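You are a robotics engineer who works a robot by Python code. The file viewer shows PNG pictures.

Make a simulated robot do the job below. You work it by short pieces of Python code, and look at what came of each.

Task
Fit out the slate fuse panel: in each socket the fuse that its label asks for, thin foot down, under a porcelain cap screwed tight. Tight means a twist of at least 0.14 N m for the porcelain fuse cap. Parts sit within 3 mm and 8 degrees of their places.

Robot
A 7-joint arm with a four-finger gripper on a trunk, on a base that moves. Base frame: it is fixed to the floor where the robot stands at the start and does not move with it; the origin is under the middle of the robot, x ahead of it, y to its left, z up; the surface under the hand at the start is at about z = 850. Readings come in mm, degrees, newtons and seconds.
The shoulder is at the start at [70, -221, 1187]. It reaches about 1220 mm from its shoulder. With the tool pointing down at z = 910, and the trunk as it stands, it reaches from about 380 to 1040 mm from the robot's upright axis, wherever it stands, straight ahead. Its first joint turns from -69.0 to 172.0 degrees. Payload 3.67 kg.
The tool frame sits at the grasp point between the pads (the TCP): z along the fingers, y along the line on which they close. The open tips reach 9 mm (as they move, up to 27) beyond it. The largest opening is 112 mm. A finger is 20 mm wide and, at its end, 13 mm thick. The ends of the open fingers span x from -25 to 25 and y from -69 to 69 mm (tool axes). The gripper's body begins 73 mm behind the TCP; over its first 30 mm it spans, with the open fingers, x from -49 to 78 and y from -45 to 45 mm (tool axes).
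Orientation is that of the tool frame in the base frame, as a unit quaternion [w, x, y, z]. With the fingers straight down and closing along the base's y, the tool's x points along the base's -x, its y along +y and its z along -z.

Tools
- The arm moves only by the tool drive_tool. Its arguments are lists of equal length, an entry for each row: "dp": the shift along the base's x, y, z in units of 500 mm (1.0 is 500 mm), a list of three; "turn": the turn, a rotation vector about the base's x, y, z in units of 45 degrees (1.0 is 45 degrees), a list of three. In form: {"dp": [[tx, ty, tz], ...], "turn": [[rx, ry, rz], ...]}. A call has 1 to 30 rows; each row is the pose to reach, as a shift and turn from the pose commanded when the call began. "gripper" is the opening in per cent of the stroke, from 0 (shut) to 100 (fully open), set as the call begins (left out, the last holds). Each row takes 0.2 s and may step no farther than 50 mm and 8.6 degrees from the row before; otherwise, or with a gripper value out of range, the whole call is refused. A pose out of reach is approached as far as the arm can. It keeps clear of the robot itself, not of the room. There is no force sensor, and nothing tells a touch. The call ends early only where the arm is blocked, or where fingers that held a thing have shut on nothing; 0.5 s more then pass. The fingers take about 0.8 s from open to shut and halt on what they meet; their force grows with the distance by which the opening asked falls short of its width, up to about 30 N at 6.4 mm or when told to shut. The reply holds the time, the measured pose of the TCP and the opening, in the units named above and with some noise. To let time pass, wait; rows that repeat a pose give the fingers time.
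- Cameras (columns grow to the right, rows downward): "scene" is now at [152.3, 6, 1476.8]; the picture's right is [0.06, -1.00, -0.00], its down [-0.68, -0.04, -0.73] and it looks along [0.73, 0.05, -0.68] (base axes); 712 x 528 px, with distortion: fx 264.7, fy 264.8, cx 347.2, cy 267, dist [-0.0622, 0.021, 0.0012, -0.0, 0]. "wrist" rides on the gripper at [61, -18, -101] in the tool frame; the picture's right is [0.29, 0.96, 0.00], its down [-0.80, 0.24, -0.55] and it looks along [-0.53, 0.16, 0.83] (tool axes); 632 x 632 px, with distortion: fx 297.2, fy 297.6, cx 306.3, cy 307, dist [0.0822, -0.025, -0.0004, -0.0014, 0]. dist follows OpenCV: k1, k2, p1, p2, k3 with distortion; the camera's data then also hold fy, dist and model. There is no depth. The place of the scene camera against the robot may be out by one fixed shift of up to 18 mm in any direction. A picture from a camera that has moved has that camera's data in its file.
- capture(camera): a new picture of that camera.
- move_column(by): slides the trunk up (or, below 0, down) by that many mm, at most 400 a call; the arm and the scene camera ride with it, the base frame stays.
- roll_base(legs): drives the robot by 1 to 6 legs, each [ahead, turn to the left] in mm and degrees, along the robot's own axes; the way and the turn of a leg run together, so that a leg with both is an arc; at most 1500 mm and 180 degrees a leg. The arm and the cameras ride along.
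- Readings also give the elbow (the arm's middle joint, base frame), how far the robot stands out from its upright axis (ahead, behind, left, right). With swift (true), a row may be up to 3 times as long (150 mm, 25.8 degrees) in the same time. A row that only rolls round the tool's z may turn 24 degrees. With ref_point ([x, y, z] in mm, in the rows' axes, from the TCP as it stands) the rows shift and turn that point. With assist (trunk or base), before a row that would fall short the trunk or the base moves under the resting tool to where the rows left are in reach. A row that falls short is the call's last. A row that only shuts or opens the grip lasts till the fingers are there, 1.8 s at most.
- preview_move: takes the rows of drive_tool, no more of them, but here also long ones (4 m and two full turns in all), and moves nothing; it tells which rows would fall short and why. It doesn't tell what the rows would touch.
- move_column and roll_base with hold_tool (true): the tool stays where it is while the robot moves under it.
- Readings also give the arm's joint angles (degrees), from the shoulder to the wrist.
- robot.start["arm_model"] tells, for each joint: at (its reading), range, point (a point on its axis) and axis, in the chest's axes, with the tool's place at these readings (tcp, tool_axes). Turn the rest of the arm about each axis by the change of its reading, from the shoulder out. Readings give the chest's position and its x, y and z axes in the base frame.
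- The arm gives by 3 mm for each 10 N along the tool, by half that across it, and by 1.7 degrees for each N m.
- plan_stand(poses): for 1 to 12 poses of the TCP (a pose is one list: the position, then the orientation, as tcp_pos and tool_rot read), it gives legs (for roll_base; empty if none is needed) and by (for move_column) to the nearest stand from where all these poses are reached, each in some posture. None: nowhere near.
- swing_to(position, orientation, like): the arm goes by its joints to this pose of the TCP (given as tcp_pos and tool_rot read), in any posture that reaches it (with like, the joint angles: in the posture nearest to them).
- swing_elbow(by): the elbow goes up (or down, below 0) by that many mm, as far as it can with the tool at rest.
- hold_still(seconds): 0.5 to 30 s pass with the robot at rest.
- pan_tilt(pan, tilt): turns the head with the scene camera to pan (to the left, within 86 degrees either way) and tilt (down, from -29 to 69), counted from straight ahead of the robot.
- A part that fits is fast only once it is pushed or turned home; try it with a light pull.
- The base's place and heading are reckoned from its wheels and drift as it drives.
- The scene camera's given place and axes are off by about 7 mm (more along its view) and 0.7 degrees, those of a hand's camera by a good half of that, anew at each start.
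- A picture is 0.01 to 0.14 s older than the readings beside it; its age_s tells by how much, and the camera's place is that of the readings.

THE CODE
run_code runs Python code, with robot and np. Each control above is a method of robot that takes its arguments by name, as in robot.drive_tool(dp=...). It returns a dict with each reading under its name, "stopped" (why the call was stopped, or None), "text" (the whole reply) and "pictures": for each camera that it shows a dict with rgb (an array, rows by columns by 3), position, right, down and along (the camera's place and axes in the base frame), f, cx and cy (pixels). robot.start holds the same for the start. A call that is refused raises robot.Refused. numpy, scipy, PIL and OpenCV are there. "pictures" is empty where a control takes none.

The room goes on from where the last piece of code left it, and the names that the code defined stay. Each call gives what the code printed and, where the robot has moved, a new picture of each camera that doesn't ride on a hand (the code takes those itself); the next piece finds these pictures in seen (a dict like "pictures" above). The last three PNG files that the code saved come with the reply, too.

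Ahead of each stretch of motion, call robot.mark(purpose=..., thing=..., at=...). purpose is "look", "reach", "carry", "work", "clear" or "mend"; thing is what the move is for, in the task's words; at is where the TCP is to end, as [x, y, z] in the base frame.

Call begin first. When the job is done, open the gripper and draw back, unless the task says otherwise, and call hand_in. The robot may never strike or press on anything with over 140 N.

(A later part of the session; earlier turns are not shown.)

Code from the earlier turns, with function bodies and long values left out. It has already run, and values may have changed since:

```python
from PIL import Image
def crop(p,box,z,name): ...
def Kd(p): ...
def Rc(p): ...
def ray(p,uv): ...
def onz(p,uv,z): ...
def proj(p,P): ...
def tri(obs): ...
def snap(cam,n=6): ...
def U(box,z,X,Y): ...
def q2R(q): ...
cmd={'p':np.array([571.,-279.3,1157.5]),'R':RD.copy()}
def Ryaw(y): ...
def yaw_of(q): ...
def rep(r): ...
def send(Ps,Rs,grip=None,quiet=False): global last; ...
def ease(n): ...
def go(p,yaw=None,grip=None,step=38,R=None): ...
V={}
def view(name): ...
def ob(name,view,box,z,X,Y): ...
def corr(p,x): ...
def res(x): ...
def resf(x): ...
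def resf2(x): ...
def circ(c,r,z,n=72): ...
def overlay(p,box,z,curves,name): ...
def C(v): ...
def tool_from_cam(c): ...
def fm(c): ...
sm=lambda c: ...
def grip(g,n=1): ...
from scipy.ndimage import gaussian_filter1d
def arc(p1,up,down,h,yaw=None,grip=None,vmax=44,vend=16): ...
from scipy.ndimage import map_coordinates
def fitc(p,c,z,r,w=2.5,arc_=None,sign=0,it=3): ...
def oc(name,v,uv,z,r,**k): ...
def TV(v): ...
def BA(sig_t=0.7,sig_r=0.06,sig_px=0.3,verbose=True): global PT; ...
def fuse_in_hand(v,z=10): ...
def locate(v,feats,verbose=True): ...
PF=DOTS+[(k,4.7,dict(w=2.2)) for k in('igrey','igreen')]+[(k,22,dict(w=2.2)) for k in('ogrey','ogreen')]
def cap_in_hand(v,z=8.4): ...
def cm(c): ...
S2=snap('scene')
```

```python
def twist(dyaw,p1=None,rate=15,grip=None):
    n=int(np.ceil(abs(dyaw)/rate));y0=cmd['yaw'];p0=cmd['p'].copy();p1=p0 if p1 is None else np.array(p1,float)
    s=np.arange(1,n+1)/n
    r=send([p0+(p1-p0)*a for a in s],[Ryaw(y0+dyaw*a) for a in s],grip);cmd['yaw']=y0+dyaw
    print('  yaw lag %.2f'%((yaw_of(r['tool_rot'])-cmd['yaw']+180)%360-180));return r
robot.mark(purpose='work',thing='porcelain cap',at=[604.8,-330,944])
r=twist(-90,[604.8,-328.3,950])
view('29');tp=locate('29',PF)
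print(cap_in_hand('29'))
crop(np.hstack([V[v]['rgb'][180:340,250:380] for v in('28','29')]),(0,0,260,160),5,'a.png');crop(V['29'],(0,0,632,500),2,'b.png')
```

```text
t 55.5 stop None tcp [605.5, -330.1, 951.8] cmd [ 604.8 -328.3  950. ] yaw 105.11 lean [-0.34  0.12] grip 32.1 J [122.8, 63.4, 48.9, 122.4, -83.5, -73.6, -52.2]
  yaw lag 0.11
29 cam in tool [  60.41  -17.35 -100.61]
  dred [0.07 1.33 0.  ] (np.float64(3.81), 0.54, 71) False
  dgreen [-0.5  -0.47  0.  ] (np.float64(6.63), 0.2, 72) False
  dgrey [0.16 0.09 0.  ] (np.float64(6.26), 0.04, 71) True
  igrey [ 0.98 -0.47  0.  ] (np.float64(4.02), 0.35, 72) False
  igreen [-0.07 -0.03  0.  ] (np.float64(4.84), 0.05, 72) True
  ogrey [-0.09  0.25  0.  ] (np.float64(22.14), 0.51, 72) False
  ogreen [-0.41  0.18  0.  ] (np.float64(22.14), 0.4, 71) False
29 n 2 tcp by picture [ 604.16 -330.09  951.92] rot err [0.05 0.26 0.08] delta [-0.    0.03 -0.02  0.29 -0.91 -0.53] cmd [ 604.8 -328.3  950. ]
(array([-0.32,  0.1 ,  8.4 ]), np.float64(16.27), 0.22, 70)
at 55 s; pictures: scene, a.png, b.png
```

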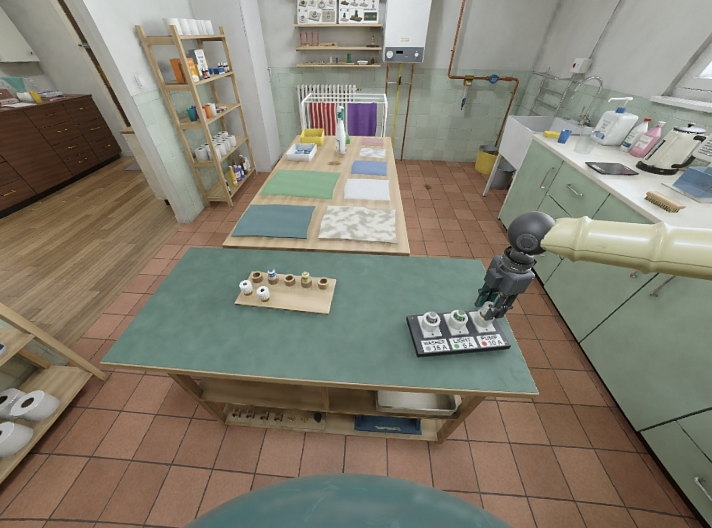

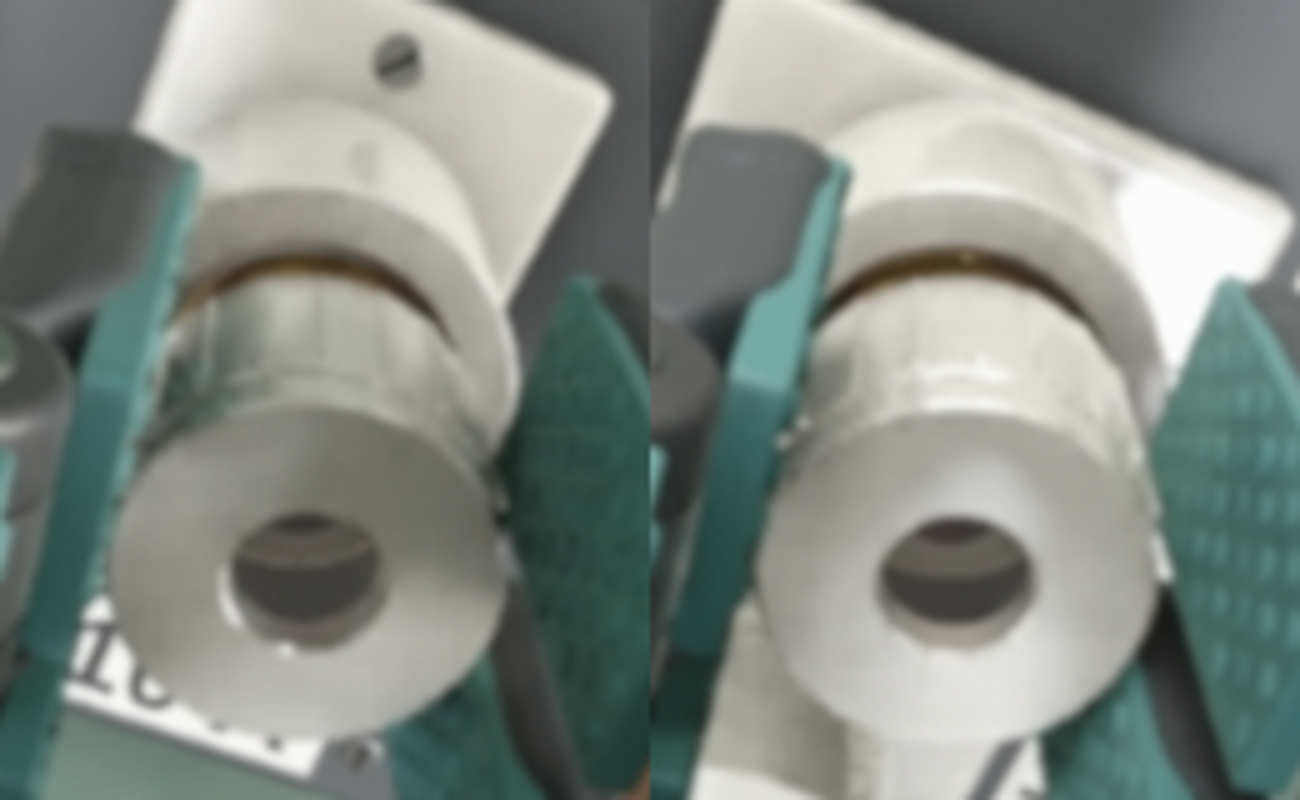

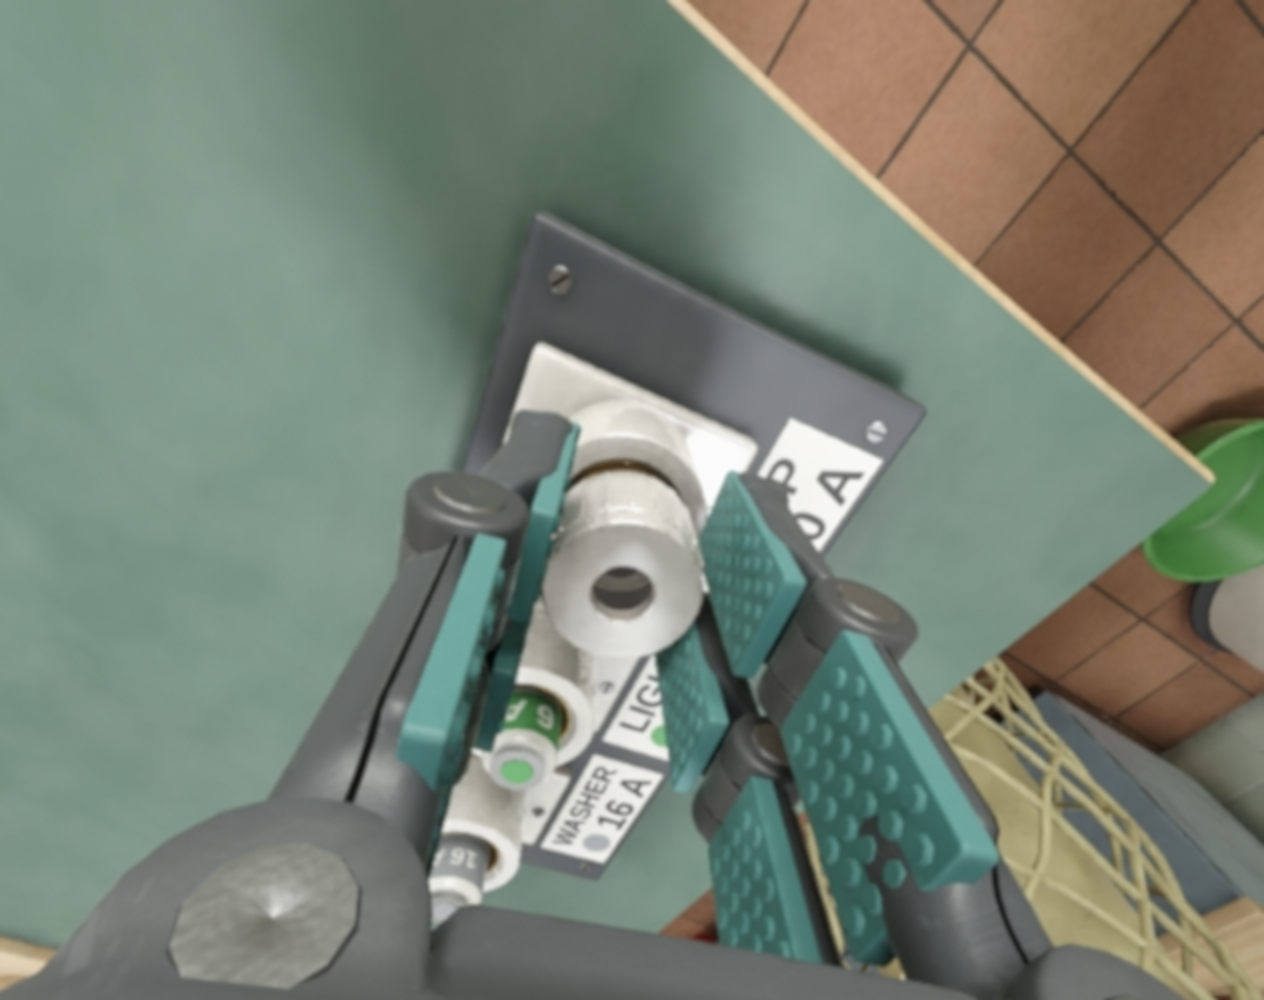

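```python
r=twist(-110,[604.8,-328.8,948])
view('30');tp=locate('30',PF,False)
print(cap_in_hand('30'))
if abs((yaw_of(r['tool_rot'])-cmd['yaw']+180)%360-180)<.5:
    dz=np.clip(951.9-tp[2],0,3)
    r=twist(-105,[604.8,-329,tp[2]-dz-1.5])
    view('31');tp=locate('31',PF,False);print(cap_in_hand('31'));print(r['text'])
def strip(vs,name='a.png'): crop(np.hstack([V[v]['rgb'][200:335,260:365] for v in vs if v in V]),(0,0,105*len([v for v in vs if v in V]),135),5,name)
strip(['29','30','31'])
```

```text
t 57.4 stop None tcp [605.2, -329.6, 950.0] cmd [ 604.8 -328.8  948. ] yaw -4.81 lean [ 0.11 -0.  ] grip 32.1 J [125.5, 62.5, 45.5, 122.5, -82.9, -71.6, 57.5]
  yaw lag 0.19
30 cam in tool [  62.3   -19.31 -100.83]
30 n 5 tcp by picture [ 605.11 -329.36  949.7 ] rot err [-0.01  0.03  0.3 ] delta [-0.06  0.07 -0.18 -1.28 -0.25  0.06] cmd [ 604.8 -328.8  948. ]
(array([ 0.12, -0.13,  8.4 ]), np.float64(16.58), 0.13, 72)
t 59.3 stop None tcp [604.7, -330.1, 949.3] cmd [ 604.8 -329.   946. ] yaw -110.36 lean [-0.13  0.19] grip 32.1 J [128.4, 61.0, 41.4, 122.4, -81.7, -69.2, 162.4]
  yaw lag -0.36
31 cam in tool [  61.15  -18.68 -100.7 ]
31 n 4 tcp by picture [ 604.43 -330.47  948.72] rot err [ 0.17  0.12 -0.07] delta [-0.03  0.09 -0.12 -0.47 -1.49  0.41] cmd [ 604.8 -329.   946. ]
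(array([ 0.06, -0.02,  8.4 ]), np.float64(16.58), 0.18, 72)
clock: 59.3
tcp_pos: [604.7, -330.1, 949.3]
tool_rot: [-0.002, 0.821, 0.571, 0.0]
grip_width: 32.1
joint angles: [128.4, 61.0, 41.4, 122.4, -81.7, -69.2, 162.4]
elbow: [297.6, -663.4, 1334.8]
joints allow a turn about the tool's z of: [10.0, -330.0]
trunk travel left (down, up): [-635.0, 205.0]
robot x, y, heading: [-1.7, -0.2, 0.1]
stands out: [669.0, 280.0, 300.0, 761.0]
chest position: [-1.1, -0.6, 1187.4]
chest axes: [[1.0, 0.0, 0.0004], [0.0, 1.0, 0.0003], [-0.0004, -0.0003, 1.0]]
head pan, tilt: [3.6, 42.7]
at 59 s; pictures: scene, a.png
```

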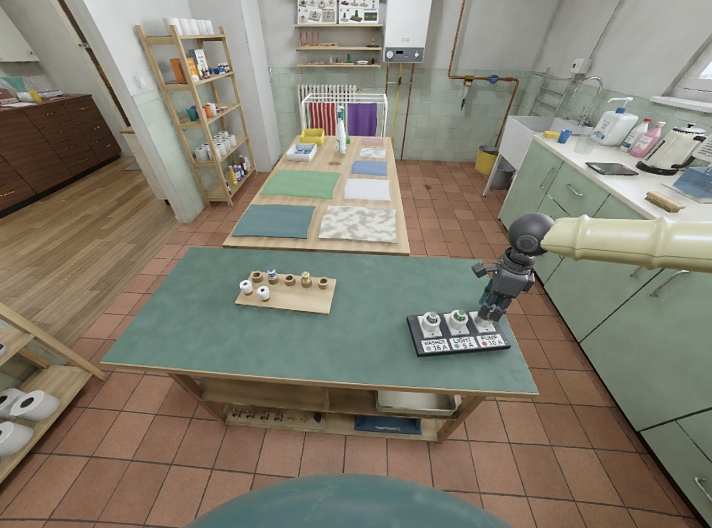

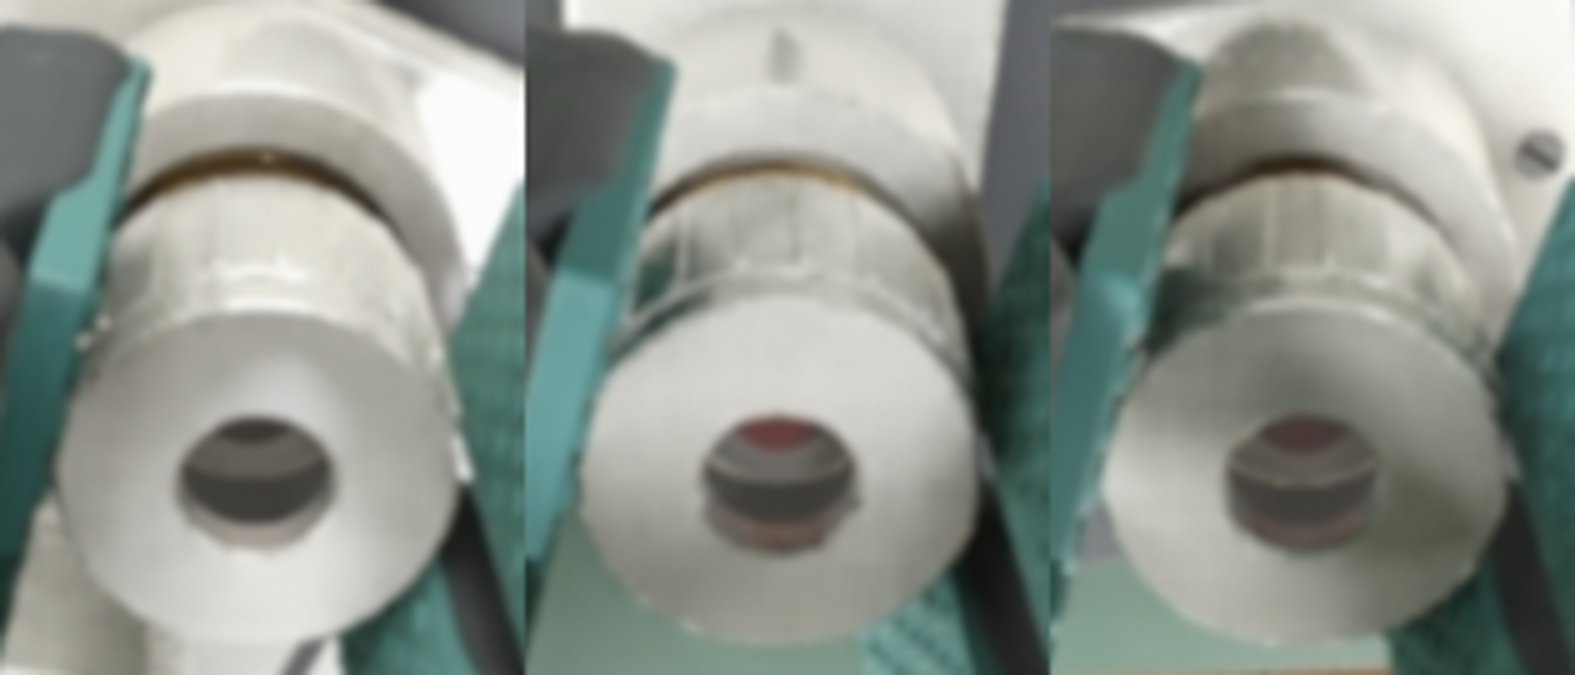

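```python
def rewind(y1,p1,g=40):
    y0=cmd['yaw'];n=int(np.ceil(abs(y1-y0)/22));p0=cmd['p'].copy();p1=np.array(p1,float);s=np.r_[0,np.arange(1,n+1)/n]
    r=send([p0+(p1-p0)*a for a in s],[Ryaw(y0+(y1-y0)*a) for a in s],g);cmd['yaw']=y1;return r
r=rewind(200,[604.6,-328.8,949.3])
view('32');tp=locate('32',PF,False);print(cap_in_hand('32',tp[2]-940.3))
strip(['31','32'])
```

```text
t 63.3 stop None tcp [604.2, -330.0, 949.0] cmd [ 604.6 -328.8  949.3] yaw -159.83 lean [-0.38  0.17] grip 44.6 J [120.3, 64.4, 51.8, 122.4, -84.4, -74.7, -147.3]
32 cam in tool [  60.72  -18.17 -101.13]
32 n 3 tcp by picture [ 605.52 -330.85  950.31] rot err [0.1  0.26 0.24] delta [ 0.01  0.01  0.02  1.23 -0.53 -1.16] cmd [ 604.6 -328.8  949.3]
(array([-1.95, -0.59, 10.01]), np.float64(16.65), 0.35, 71)
at 63 s; pictures: scene, a.png
```

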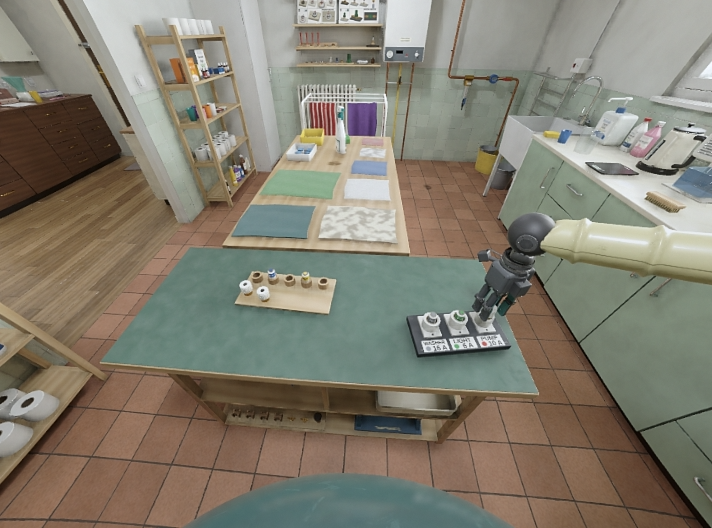

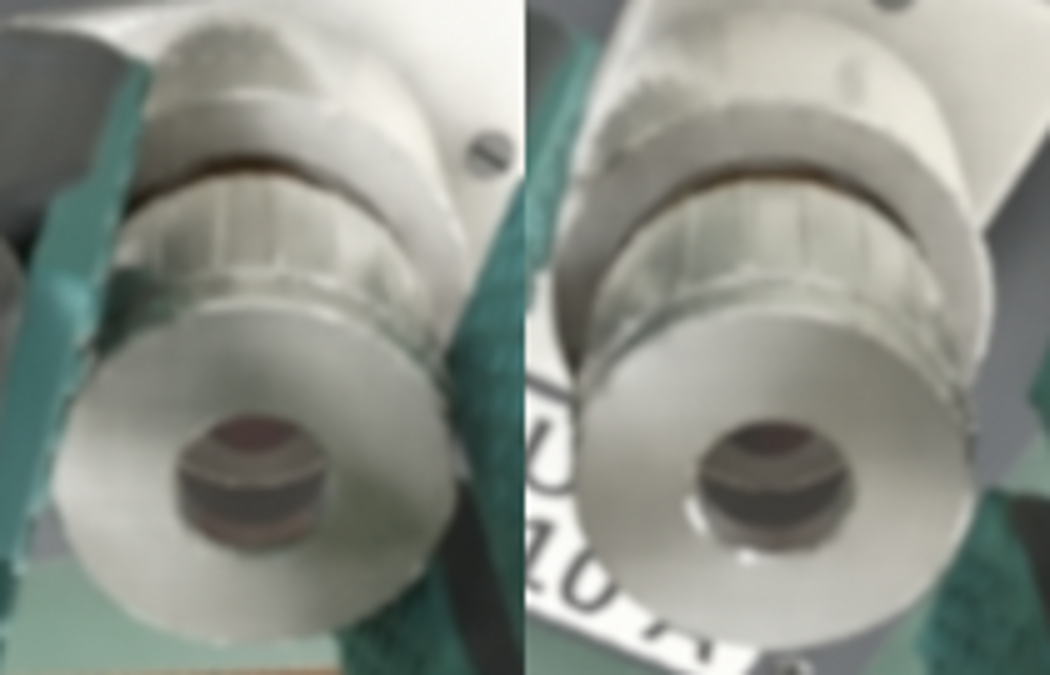

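```python
def lag(r): return (yaw_of(r['tool_rot'])-cmd['yaw']+180)%360-180
grip(26.5);view('33');vs=['33']
z=948.0
for i in range(3):
    z-=1.2
    r=twist(-104,[604.7,-329,z]);v=str(34+i);view(v);vs.append(v);tp=locate(v,PF,False);print(cap_in_hand(v))
    if lag(r)>.55 or r['stopped']: break
strip(vs)
```

```text
t 63.8 stop None tcp [604.3, -329.6, 948.7] cmd [ 604.6 -328.8  949.3] yaw -159.83 lean [-0.38  0.17] grip 32.1 J [120.3, 64.3, 51.8, 122.4, -84.4, -74.7, -147.3]
33 cam in tool [  60.72  -18.17 -101.13]
t 65.6 stop None tcp [603.5, -329.6, 947.5] cmd [ 604.7 -329.   946.8] yaw 95.84 lean [0.15 0.17] grip 31.5 J [123.2, 63.6, 48.2, 122.7, -84.0, -72.7, -43.0]
  yaw lag -0.16
34 cam in tool [  61.2   -19.45 -100.61]
34 n 3 tcp by picture [ 603.76 -329.98  947.8 ] rot err [ 0.27 -0.14 -0.16] delta [ 0.01  0.04 -0.04  0.57 -0.48 -0.49] cmd [ 604.7 -329.   946.8]
(array([-0.99,  0.05,  8.4 ]), np.float64(16.32), 0.13, 72)
t 67.6 stop None tcp [605.0, -330.3, 945.3] cmd [ 604.7 -329.   945.6] yaw -8.26 lean [ 0.11 -0.12] grip 32.1 J [125.0, 62.5, 45.5, 122.7, -83.6, -71.3, 61.3]
  yaw lag -0.26
35 cam in tool [  62.41  -18.48 -101.5 ]
35 n 5 tcp by picture [ 604.73 -329.34  945.99] rot err [-0.13 -0.26 -0.16] delta [-0.    0.11 -0.08 -0.57 -0.45  0.08] cmd [ 604.7 -329.   945.6]
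(array([-0.67, -0.02,  8.4 ]), np.float64(16.69), 0.15, 72)
t 69.3 stop None tcp [604.6, -330.3, 943.9] cmd [ 604.7 -329.   944.4] yaw -112.17 lean [-0.13 -0.22] grip 32.1 J [127.2, 61.1, 42.3, 122.5, -82.6, -69.6, 164.8]
  yaw lag -0.17
36 cam in tool [  60.99  -18.62 -100.96]
36 n 4 tcp by picture [ 604.53 -330.08  944.51] rot err [-0.18  0.17  0.01] delta [-0.01  0.1  -0.1   0.28 -1.33 -0.59] cmd [ 604.7 -329.   944.4]
(array([-1.04,  0.19,  8.4 ]), np.float64(16.53), 0.19, 72)
at 69 s; pictures: scene
```

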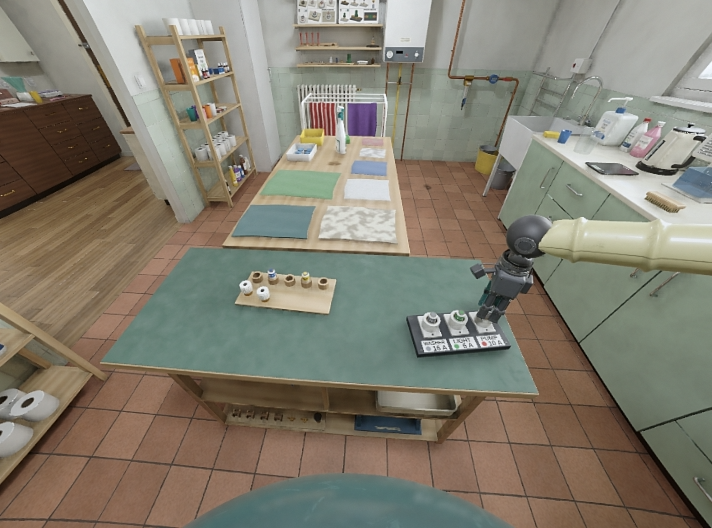

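```python
def strip(vs,name='a.png'):
    vs=[v for v in vs if v in V];z=5 if len(vs)<=3 else (3 if len(vs)<=5 else 2)
    if len(vs)<=3: im=np.hstack([V[v]['rgb'][200:335,260:365] for v in vs])
    else:
        L=[V[v]['rgb'][210:335,260:365] for v in vs];n=(len(L)+1)//2
        if len(L)%2:L.append(L[0]*0)
        im=np.vstack([np.hstack(L[:n]),np.hstack(L[n:])]);z=5 if n<=2 else (4 if n==3 else 3)
    crop(im,(0,0,im.shape[1],im.shape[0]),z,name)
strip(vs)
```

```text
at 69 s; pictures: a.png
```

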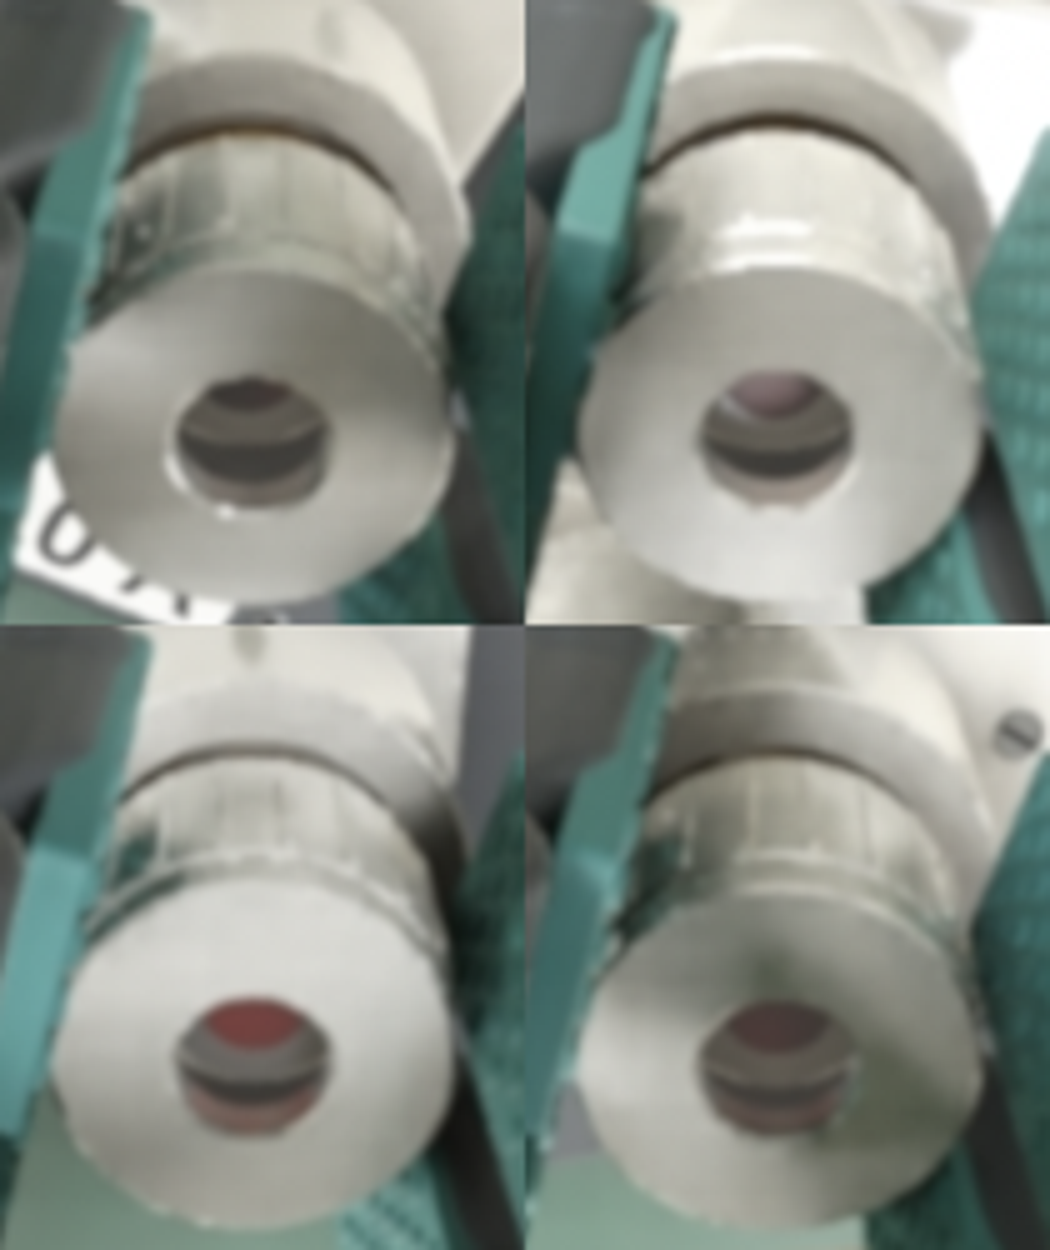

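```python
r=rewind(210,[604.3,-328.7,945.3])
grip(26.5);view('37');vs=['37'];tp=locate('37',PF,False);print(cap_in_hand('37'))
z=945.0
for i in range(4):
    z-=1.0
    r=twist(-80,[604.7,-329.2,z]);v=str(38+i);view(v);vs.append(v);tp=locate(v,PF,False);print(cap_in_hand(v))
    if lag(r)>.45 or r['stopped']: break
strip(vs)
```

```text
t 73.2 stop None tcp [605.6, -328.4, 946.2] cmd [ 604.3 -328.7  945.3] yaw -149.62 lean [-0.36  0.02] grip 44.4 J [120.9, 63.9, 50.7, 122.5, -84.4, -74.0, -157.2]
t 73.7 stop None tcp [604.2, -330.6, 944.0] cmd [ 604.3 -328.7  945.3] yaw -149.98 lean [-0.14  0.08] grip 32.0 J [121.0, 64.0, 50.6, 122.5, -84.5, -74.0, -156.8]
37 cam in tool [  60.79  -19.56 -101.84]
37 n 3 tcp by picture [ 604.83 -330.61  946.07] rot err [-0.03  0.2  -0.12] delta [ 0.01  0.05  0.02  1.19  0.21 -0.99] cmd [ 604.3 -328.7  945.3]
(array([-0.86,  0.27,  8.4 ]), np.float64(16.67), 0.19, 72)
t 75.3 stop None tcp [604.6, -329.9, 943.6] cmd [ 604.7 -329.2  944. ] yaw 129.69 lean [-0.21  0.35] grip 32.0 J [122.3, 63.6, 48.7, 122.4, -84.0, -72.8, -76.9]
  yaw lag -0.31
38 cam in tool [  60.8   -18.96 -101.12]
38 n 1 tcp by picture [ 603.67 -330.01  943.92] rot err [ 0.39  0.22 -0.33] delta [-0.    0.   -0.   -0.06  0.1  -0.07] cmd [ 604.7 -329.2  944. ]
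(array([-0.87,  0.2 ,  8.4 ]), np.float64(16.71), 0.2, 72)
t 76.9 stop None tcp [603.9, -331.1, 943.0] cmd [ 604.7 -329.2  943. ] yaw 49.95 lean [-0.05  0.1 ] grip 32.0 J [123.3, 63.1, 47.3, 122.5, -83.9, -72.1, 3.0]
  yaw lag -0.05
39 cam in tool [  59.16  -18.39 -100.38]
39 n 3 tcp by picture [ 604.54 -329.07  942.7 ] rot err [0.13 0.14 0.11] delta [-0.03  0.12 -0.21 -0.04 -0.81 -0.23] cmd [ 604.7 -329.2  943. ]
(array([-1.13,  0.16,  8.4 ]), np.float64(16.67), 0.25, 72)
t 78.4 stop None tcp [604.4, -329.1, 941.8] cmd [ 604.7 -329.2  942. ] yaw -30.13 lean [-0.11  0.03] grip 32.0 J [125.2, 62.2, 44.8, 122.5, -83.2, -70.8, 83.0]
  yaw lag -0.13
40 cam in tool [  61.17  -20.29 -101.37]
40 n 4 tcp by picture [ 604.87 -329.69  942.07] rot err [-0.01  0.08 -0.06] delta [-0.05  0.07 -0.25 -0.62  0.29  0.25] cmd [ 604.7 -329.2  942. ]
(array([-0.78,  0.1 ,  8.4 ]), np.float64(16.8), 0.12, 72)
t 79.9 stop None tcp [604.4, -329.6, 940.1] cmd [ 604.7 -329.2  941. ] yaw -109.79 lean [-0.23  0.12] grip 32.0 J [127.3, 61.2, 41.8, 122.5, -82.6, -68.9, 162.4]
  yaw lag 0.21
41 cam in tool [  59.82  -19.29 -101.28]
41 n 4 tcp by picture [ 604.41 -330.31  941.12] rot err [0.04 0.16 0.27] delta [ 0.02  0.12 -0.11  0.79 -0.37 -0.57] cmd [ 604.7 -329.2  941. ]
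(array([-0.82,  0.27,  8.4 ]), np.float64(16.67), 0.19, 72)
at 80 s; pictures: scene, a.png
```

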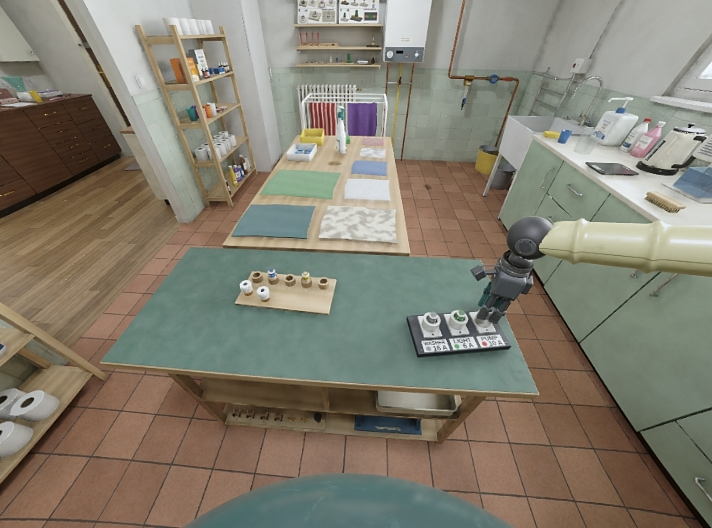

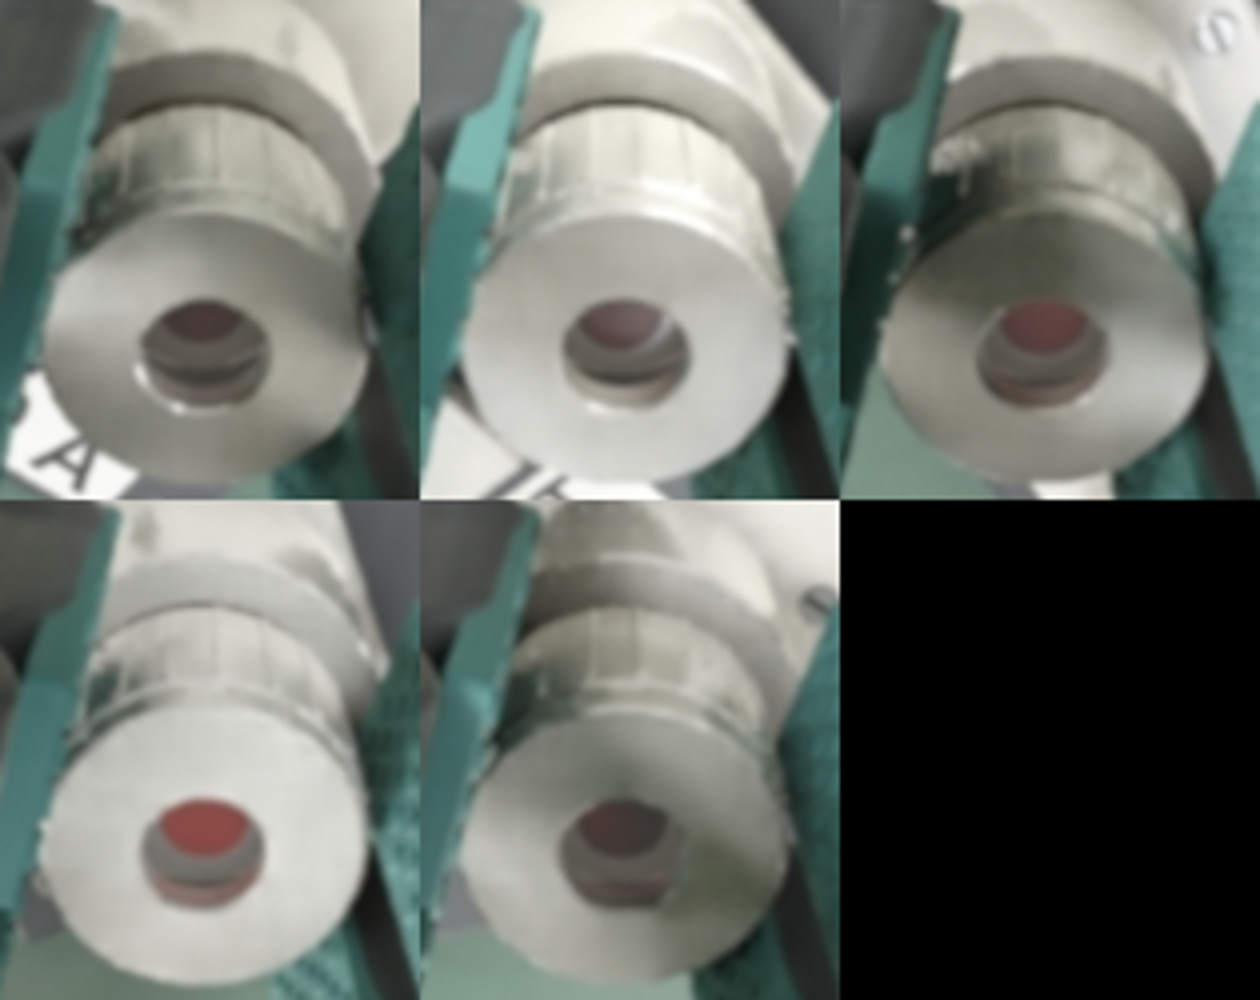

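```python
r=rewind(70,[604.7,-329.4,941.8])
grip(26.5);view('42');vs=['42'];tp=locate('42',PF,False);print(cap_in_hand('42'))
z=941.6
for i in range(2):
    z-=.4
    r=twist(-38,[604.7,-329.4,z],rate=10);v=str(43+i);view(v);vs.append(v);tp=locate(v,PF,False);print(cap_in_hand(v))
    if lag(r)>.45 or r['stopped']: break
strip(vs)
```

```text
t 82.6 stop None tcp [605.0, -330.0, 942.9] cmd [ 604.7 -329.4  941.8] yaw 70.05 lean [-0.23  0.12] grip 44.5 J [123.1, 63.2, 47.5, 122.3, -83.9, -72.1, -17.4]
t 83.4 stop None tcp [604.7, -330.6, 943.8] cmd [ 604.7 -329.4  941.8] yaw 70.05 lean [-0.03 -0.16] grip 32.7 J [123.2, 63.1, 47.4, 122.5, -84.1, -72.2, -17.1]
42 cam in tool [ 61.42 -17.99 -98.92]
42 n 2 tcp by picture [ 604.4  -328.97  942.14] rot err [-0.01 -0.01  0.13] delta [-0.01 -0.02 -0.   -1.43 -1.   -0.16] cmd [ 604.7 -329.4  941.8]
(array([-0.48,  0.31,  8.4 ]), np.float64(16.29), 0.14, 72)
t 84.5 stop None tcp [604.6, -330.5, 943.4] cmd [ 604.7 -329.4  941.2] yaw 32.27 lean [-0.11 -0.03] grip 32.7 J [124.1, 62.7, 46.1, 122.5, -83.8, -71.4, 20.7]
  yaw lag 0.27
43 cam in tool [ 61.17 -16.91 -99.19]
43 n 4 tcp by picture [ 604.42 -328.84  941.39] rot err [ 0.03 -0.12  0.28] delta [-0.07  0.02 -0.19 -0.32 -1.19  0.51] cmd [ 604.7 -329.4  941.2]
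(array([-0.11, -0.03,  8.4 ]), np.float64(16.65), 0.22, 72)
t 85.7 stop None tcp [604.0, -329.8, 941.1] cmd [ 604.7 -329.4  940.8] yaw -5.73 lean [-0.11  0.01] grip 31.9 J [124.6, 62.4, 45.4, 122.5, -83.6, -71.1, 58.7]
  yaw lag 0.27
44 cam in tool [  61.28  -18.3  -100.78]
44 n 4 tcp by picture [ 604.79 -329.34  941.43] rot err [-0.03 -0.05  0.23] delta [ 0.04  0.05 -0.02 -0.51 -0.79 -0.28] cmd [ 604.7 -329.4  940.8]
(array([-0.2,  0.1,  8.4]), np.float64(16.59), 0.15, 72)
at 86 s; pictures: scene, a.png
```

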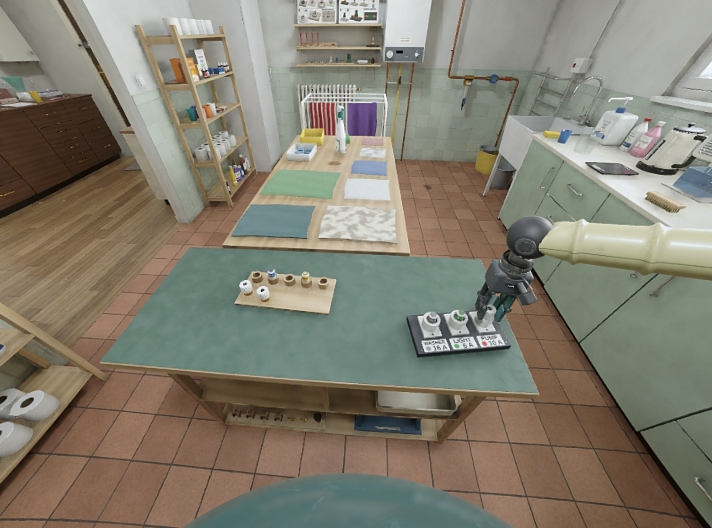

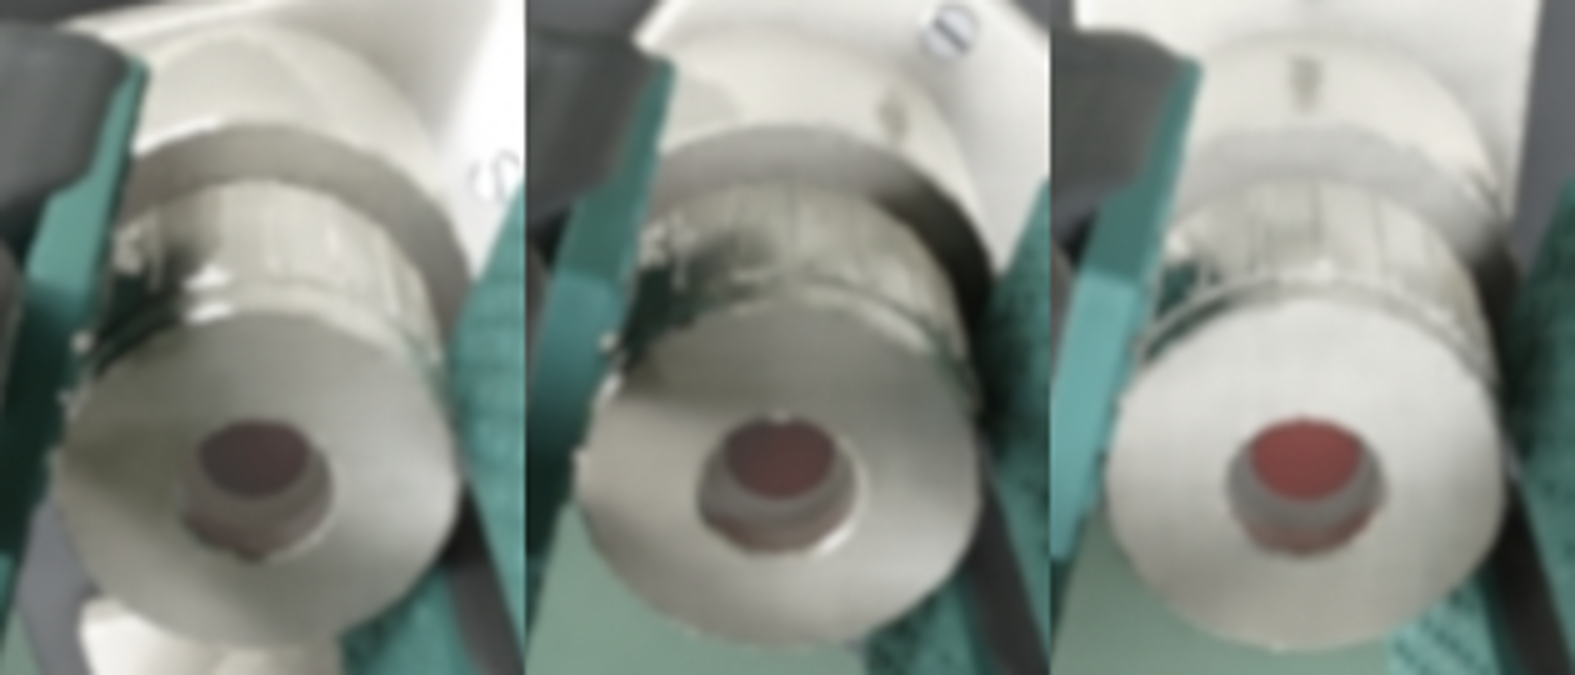

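```python
def unwrap(v):
    c=cap_in_hand(v)[0];p=TV(v)
    # the top's true height follows from the cap being centred in x
    o=p['position'];t=(0.0-o[0])/(c[0]-o[0]);c=o+(c-o)*t
    A=np.radians(np.linspace(-80,50,1040));Z=np.linspace(27,-1,150)
    P=np.array([[c[0]+17.2*np.cos(a),c[1]+17.2*np.sin(a),0] for a in A]);im=[]
    g=p['rgb'].astype(float).mean(2)
    for z in Z:
        P[:,2]=c[2]+z;uv=proj(p,P);im.append(map_coordinates(g,[uv[:,1],uv[:,0]],order=1))
    im=np.array(im);im=im/gaussian_filter1d(im,30,axis=1);return np.clip(128+(im-1)*1500,0,255).astype(np.uint8)
def ribs(vs,name='b.png'): Image.fromarray(np.vstack([np.vstack([unwrap(v),np.zeros((4,1040),np.uint8)]) for v in vs])).save(name)
r=twist(-52,[604.7,-329.4,940.4],rate=10);view('45');tp=locate('45',PF,False);print(cap_in_hand('45'))
ribs(['37','40','41','42','43','44','45']);strip(['43','44','45'])
```

```text
t 87.3 stop None tcp [604.0, -329.8, 940.6] cmd [ 604.7 -329.4  940.4] yaw -57.80 lean [-0.04  0.16] grip 31.9 J [126.0, 62.0, 43.6, 122.5, -83.1, -69.9, 110.4]
  yaw lag 0.20
45 cam in tool [  60.49  -18.96 -101.95]
45 n 3 tcp by picture [ 604.93 -329.96  940.51] rot err [0.11 0.03 0.31] delta [-0.04 -0.03  0.01  0.12 -0.13  1.18] cmd [ 604.7 -329.4  940.4]
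(array([-0.5 ,  0.14,  8.4 ]), np.float64(16.49), 0.11, 72)
at 87 s; pictures: scene, b.png, a.png
```

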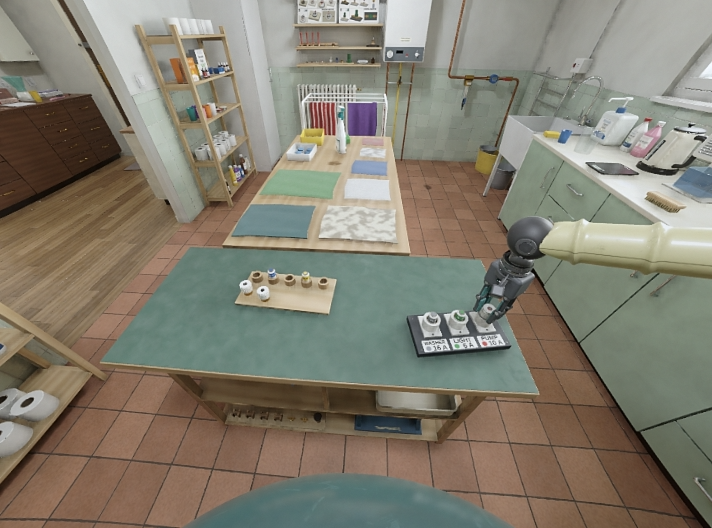

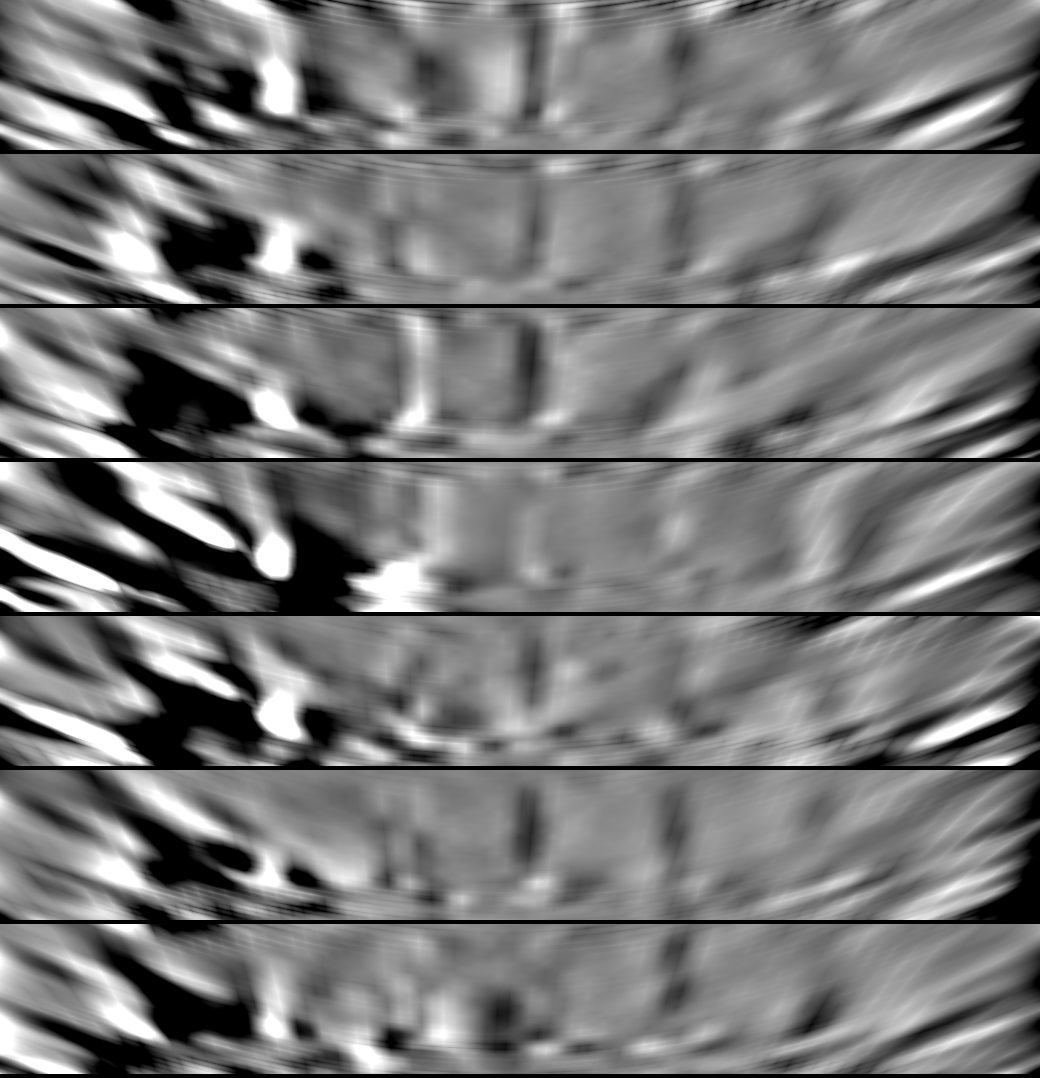

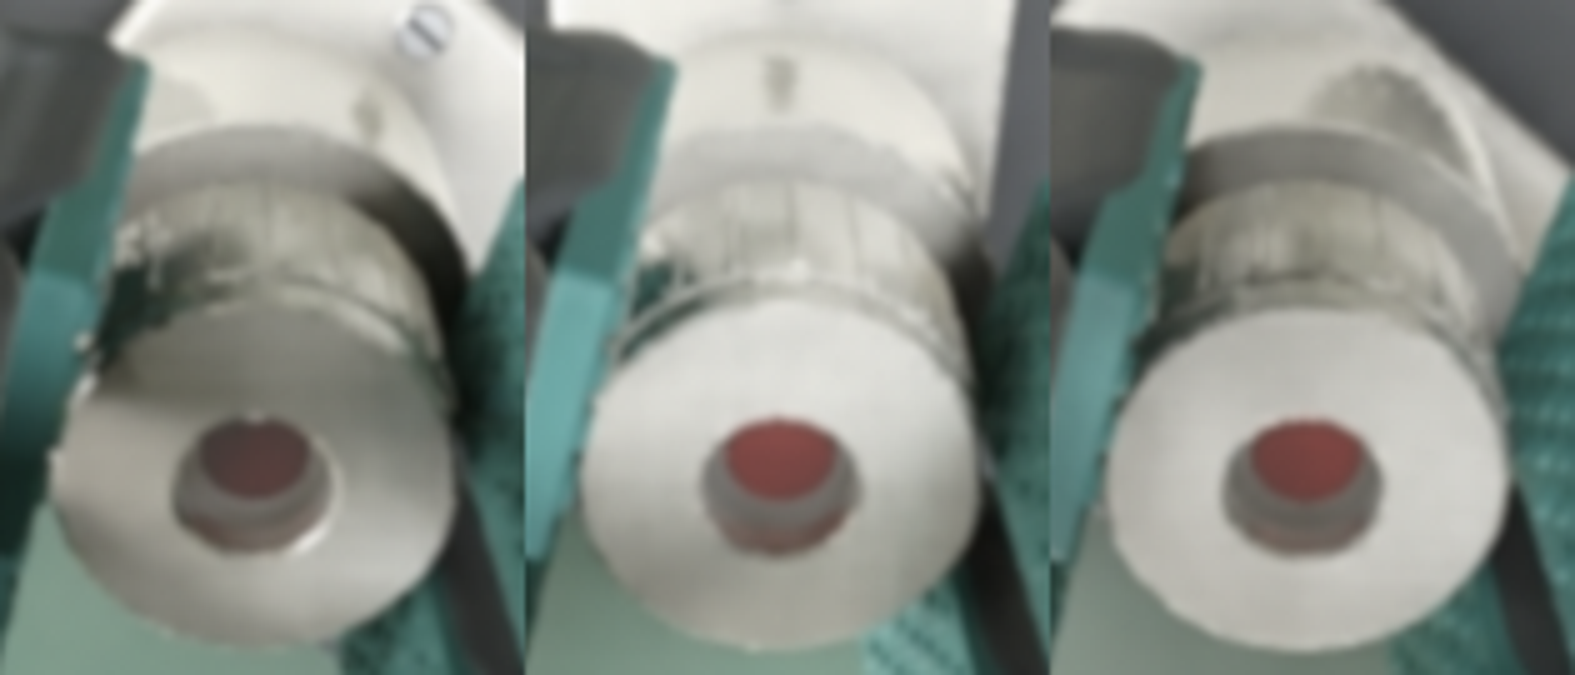

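```python
r=twist(-45,[604.7,-329.4,940.0],rate=9);view('46');tp=locate('46',PF,False);print(cap_in_hand('46'))
ribs(['41','44','45','46']);strip(['41','45','46'])
```

```text
t 88.9 stop None tcp [604.4, -329.6, 940.9] cmd [ 604.7 -329.4  940. ] yaw -103.07 lean [-0.18 -0.14] grip 31.9 J [126.5, 61.2, 42.6, 122.5, -83.1, -69.5, 155.9]
  yaw lag -0.07
46 cam in tool [ 60.86 -18.87 -99.54]
46 n 4 tcp by picture [ 604.68 -330.04  939.69] rot err [-0.19  0.18  0.09] delta [ 0.04  0.04 -0.01 -0.   -0.65 -0.09] cmd [ 604.7 -329.4  940. ]
(array([-0.87,  0.27,  8.4 ]), np.float64(16.71), 0.14, 72)
at 89 s; pictures: scene, b.png, a.png
```

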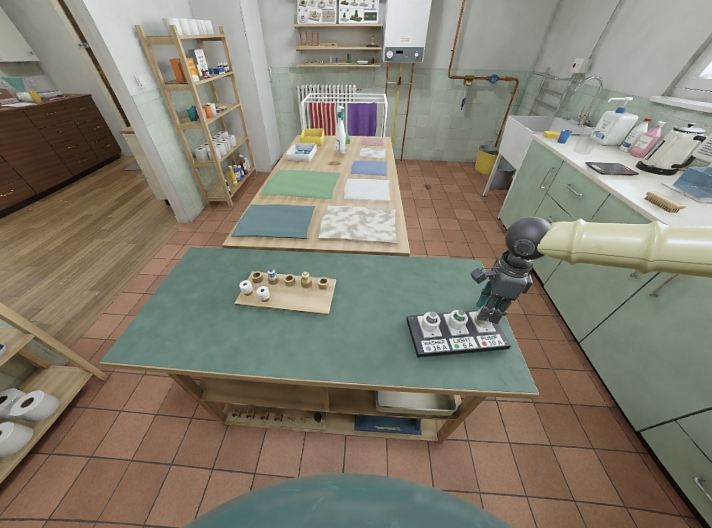

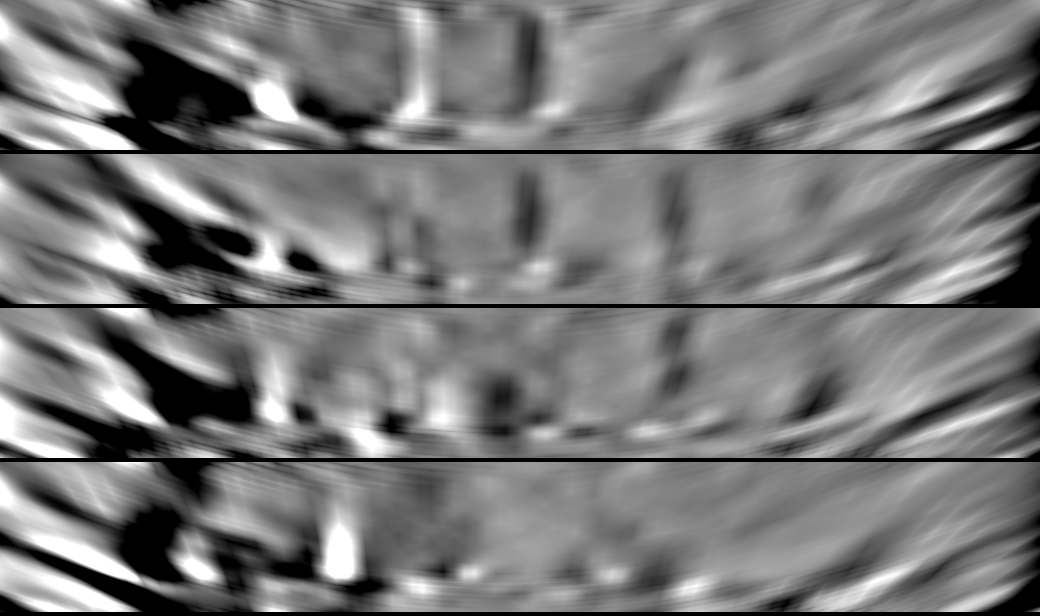

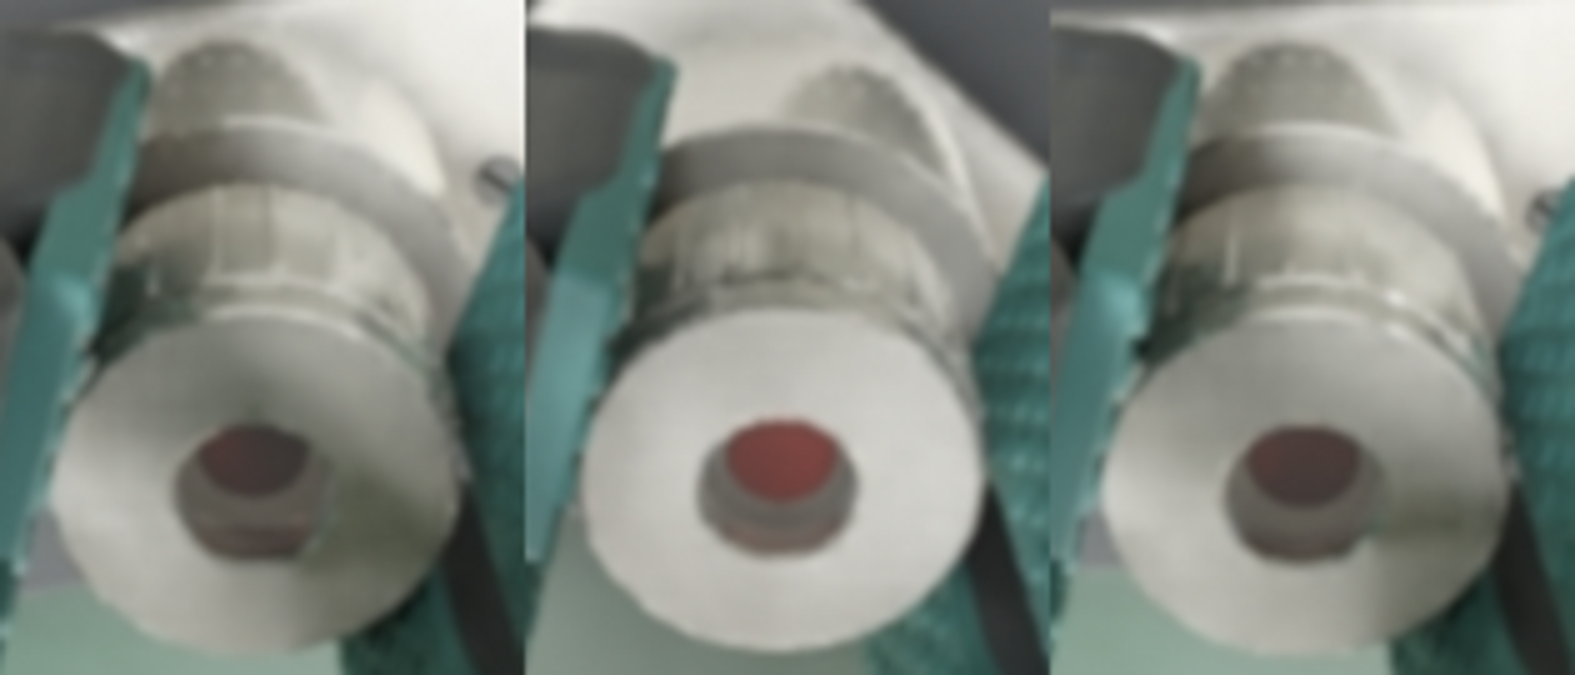

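```python
grip(22);view('47')
r=twist(-11,rate=4);view('48');tp=locate('47',PF,False);tp=locate('48',PF,False);print(cap_in_hand('48'))
ribs(['45','46','47','48']);strip(['46','47','48'])
```

```text
t 89.2 stop None tcp [604.5, -329.4, 940.9] cmd [ 604.7 -329.4  940. ] yaw -102.91 lean [-0.34 -0.12] grip 31.9 J [126.5, 61.1, 42.6, 122.5, -83.0, -69.5, 155.9]
47 cam in tool [ 60.88 -18.98 -99.41]
t 90.2 stop None tcp [604.5, -329.5, 940.9] cmd [ 604.7 -329.4  940. ] yaw -113.16 lean [-0.35 -0.09] grip 31.8 J [126.9, 61.1, 42.2, 122.4, -82.7, -69.3, 166.0]
  yaw lag 0.84
48 cam in tool [ 60.33 -17.98 -99.65]
47 n 3 tcp by picture [ 604.71 -329.96  939.73] rot err [-0.22  0.22  0.1 ] delta [ 0.03  0.03 -0.01 -0.06 -0.65 -0.2 ] cmd [ 604.7 -329.4  940. ]
48 n 3 tcp by picture [ 604.58 -330.01  939.49] rot err [-0.16  0.33  0.81] delta [ 0.06  0.05 -0.01  0.55 -1.49  0.23] cmd [ 604.7 -329.4  940. ]
(array([-1.1,  0.3,  8.4]), np.float64(16.53), 0.24, 72)
at 90 s; pictures: scene, b.png, a.png
```

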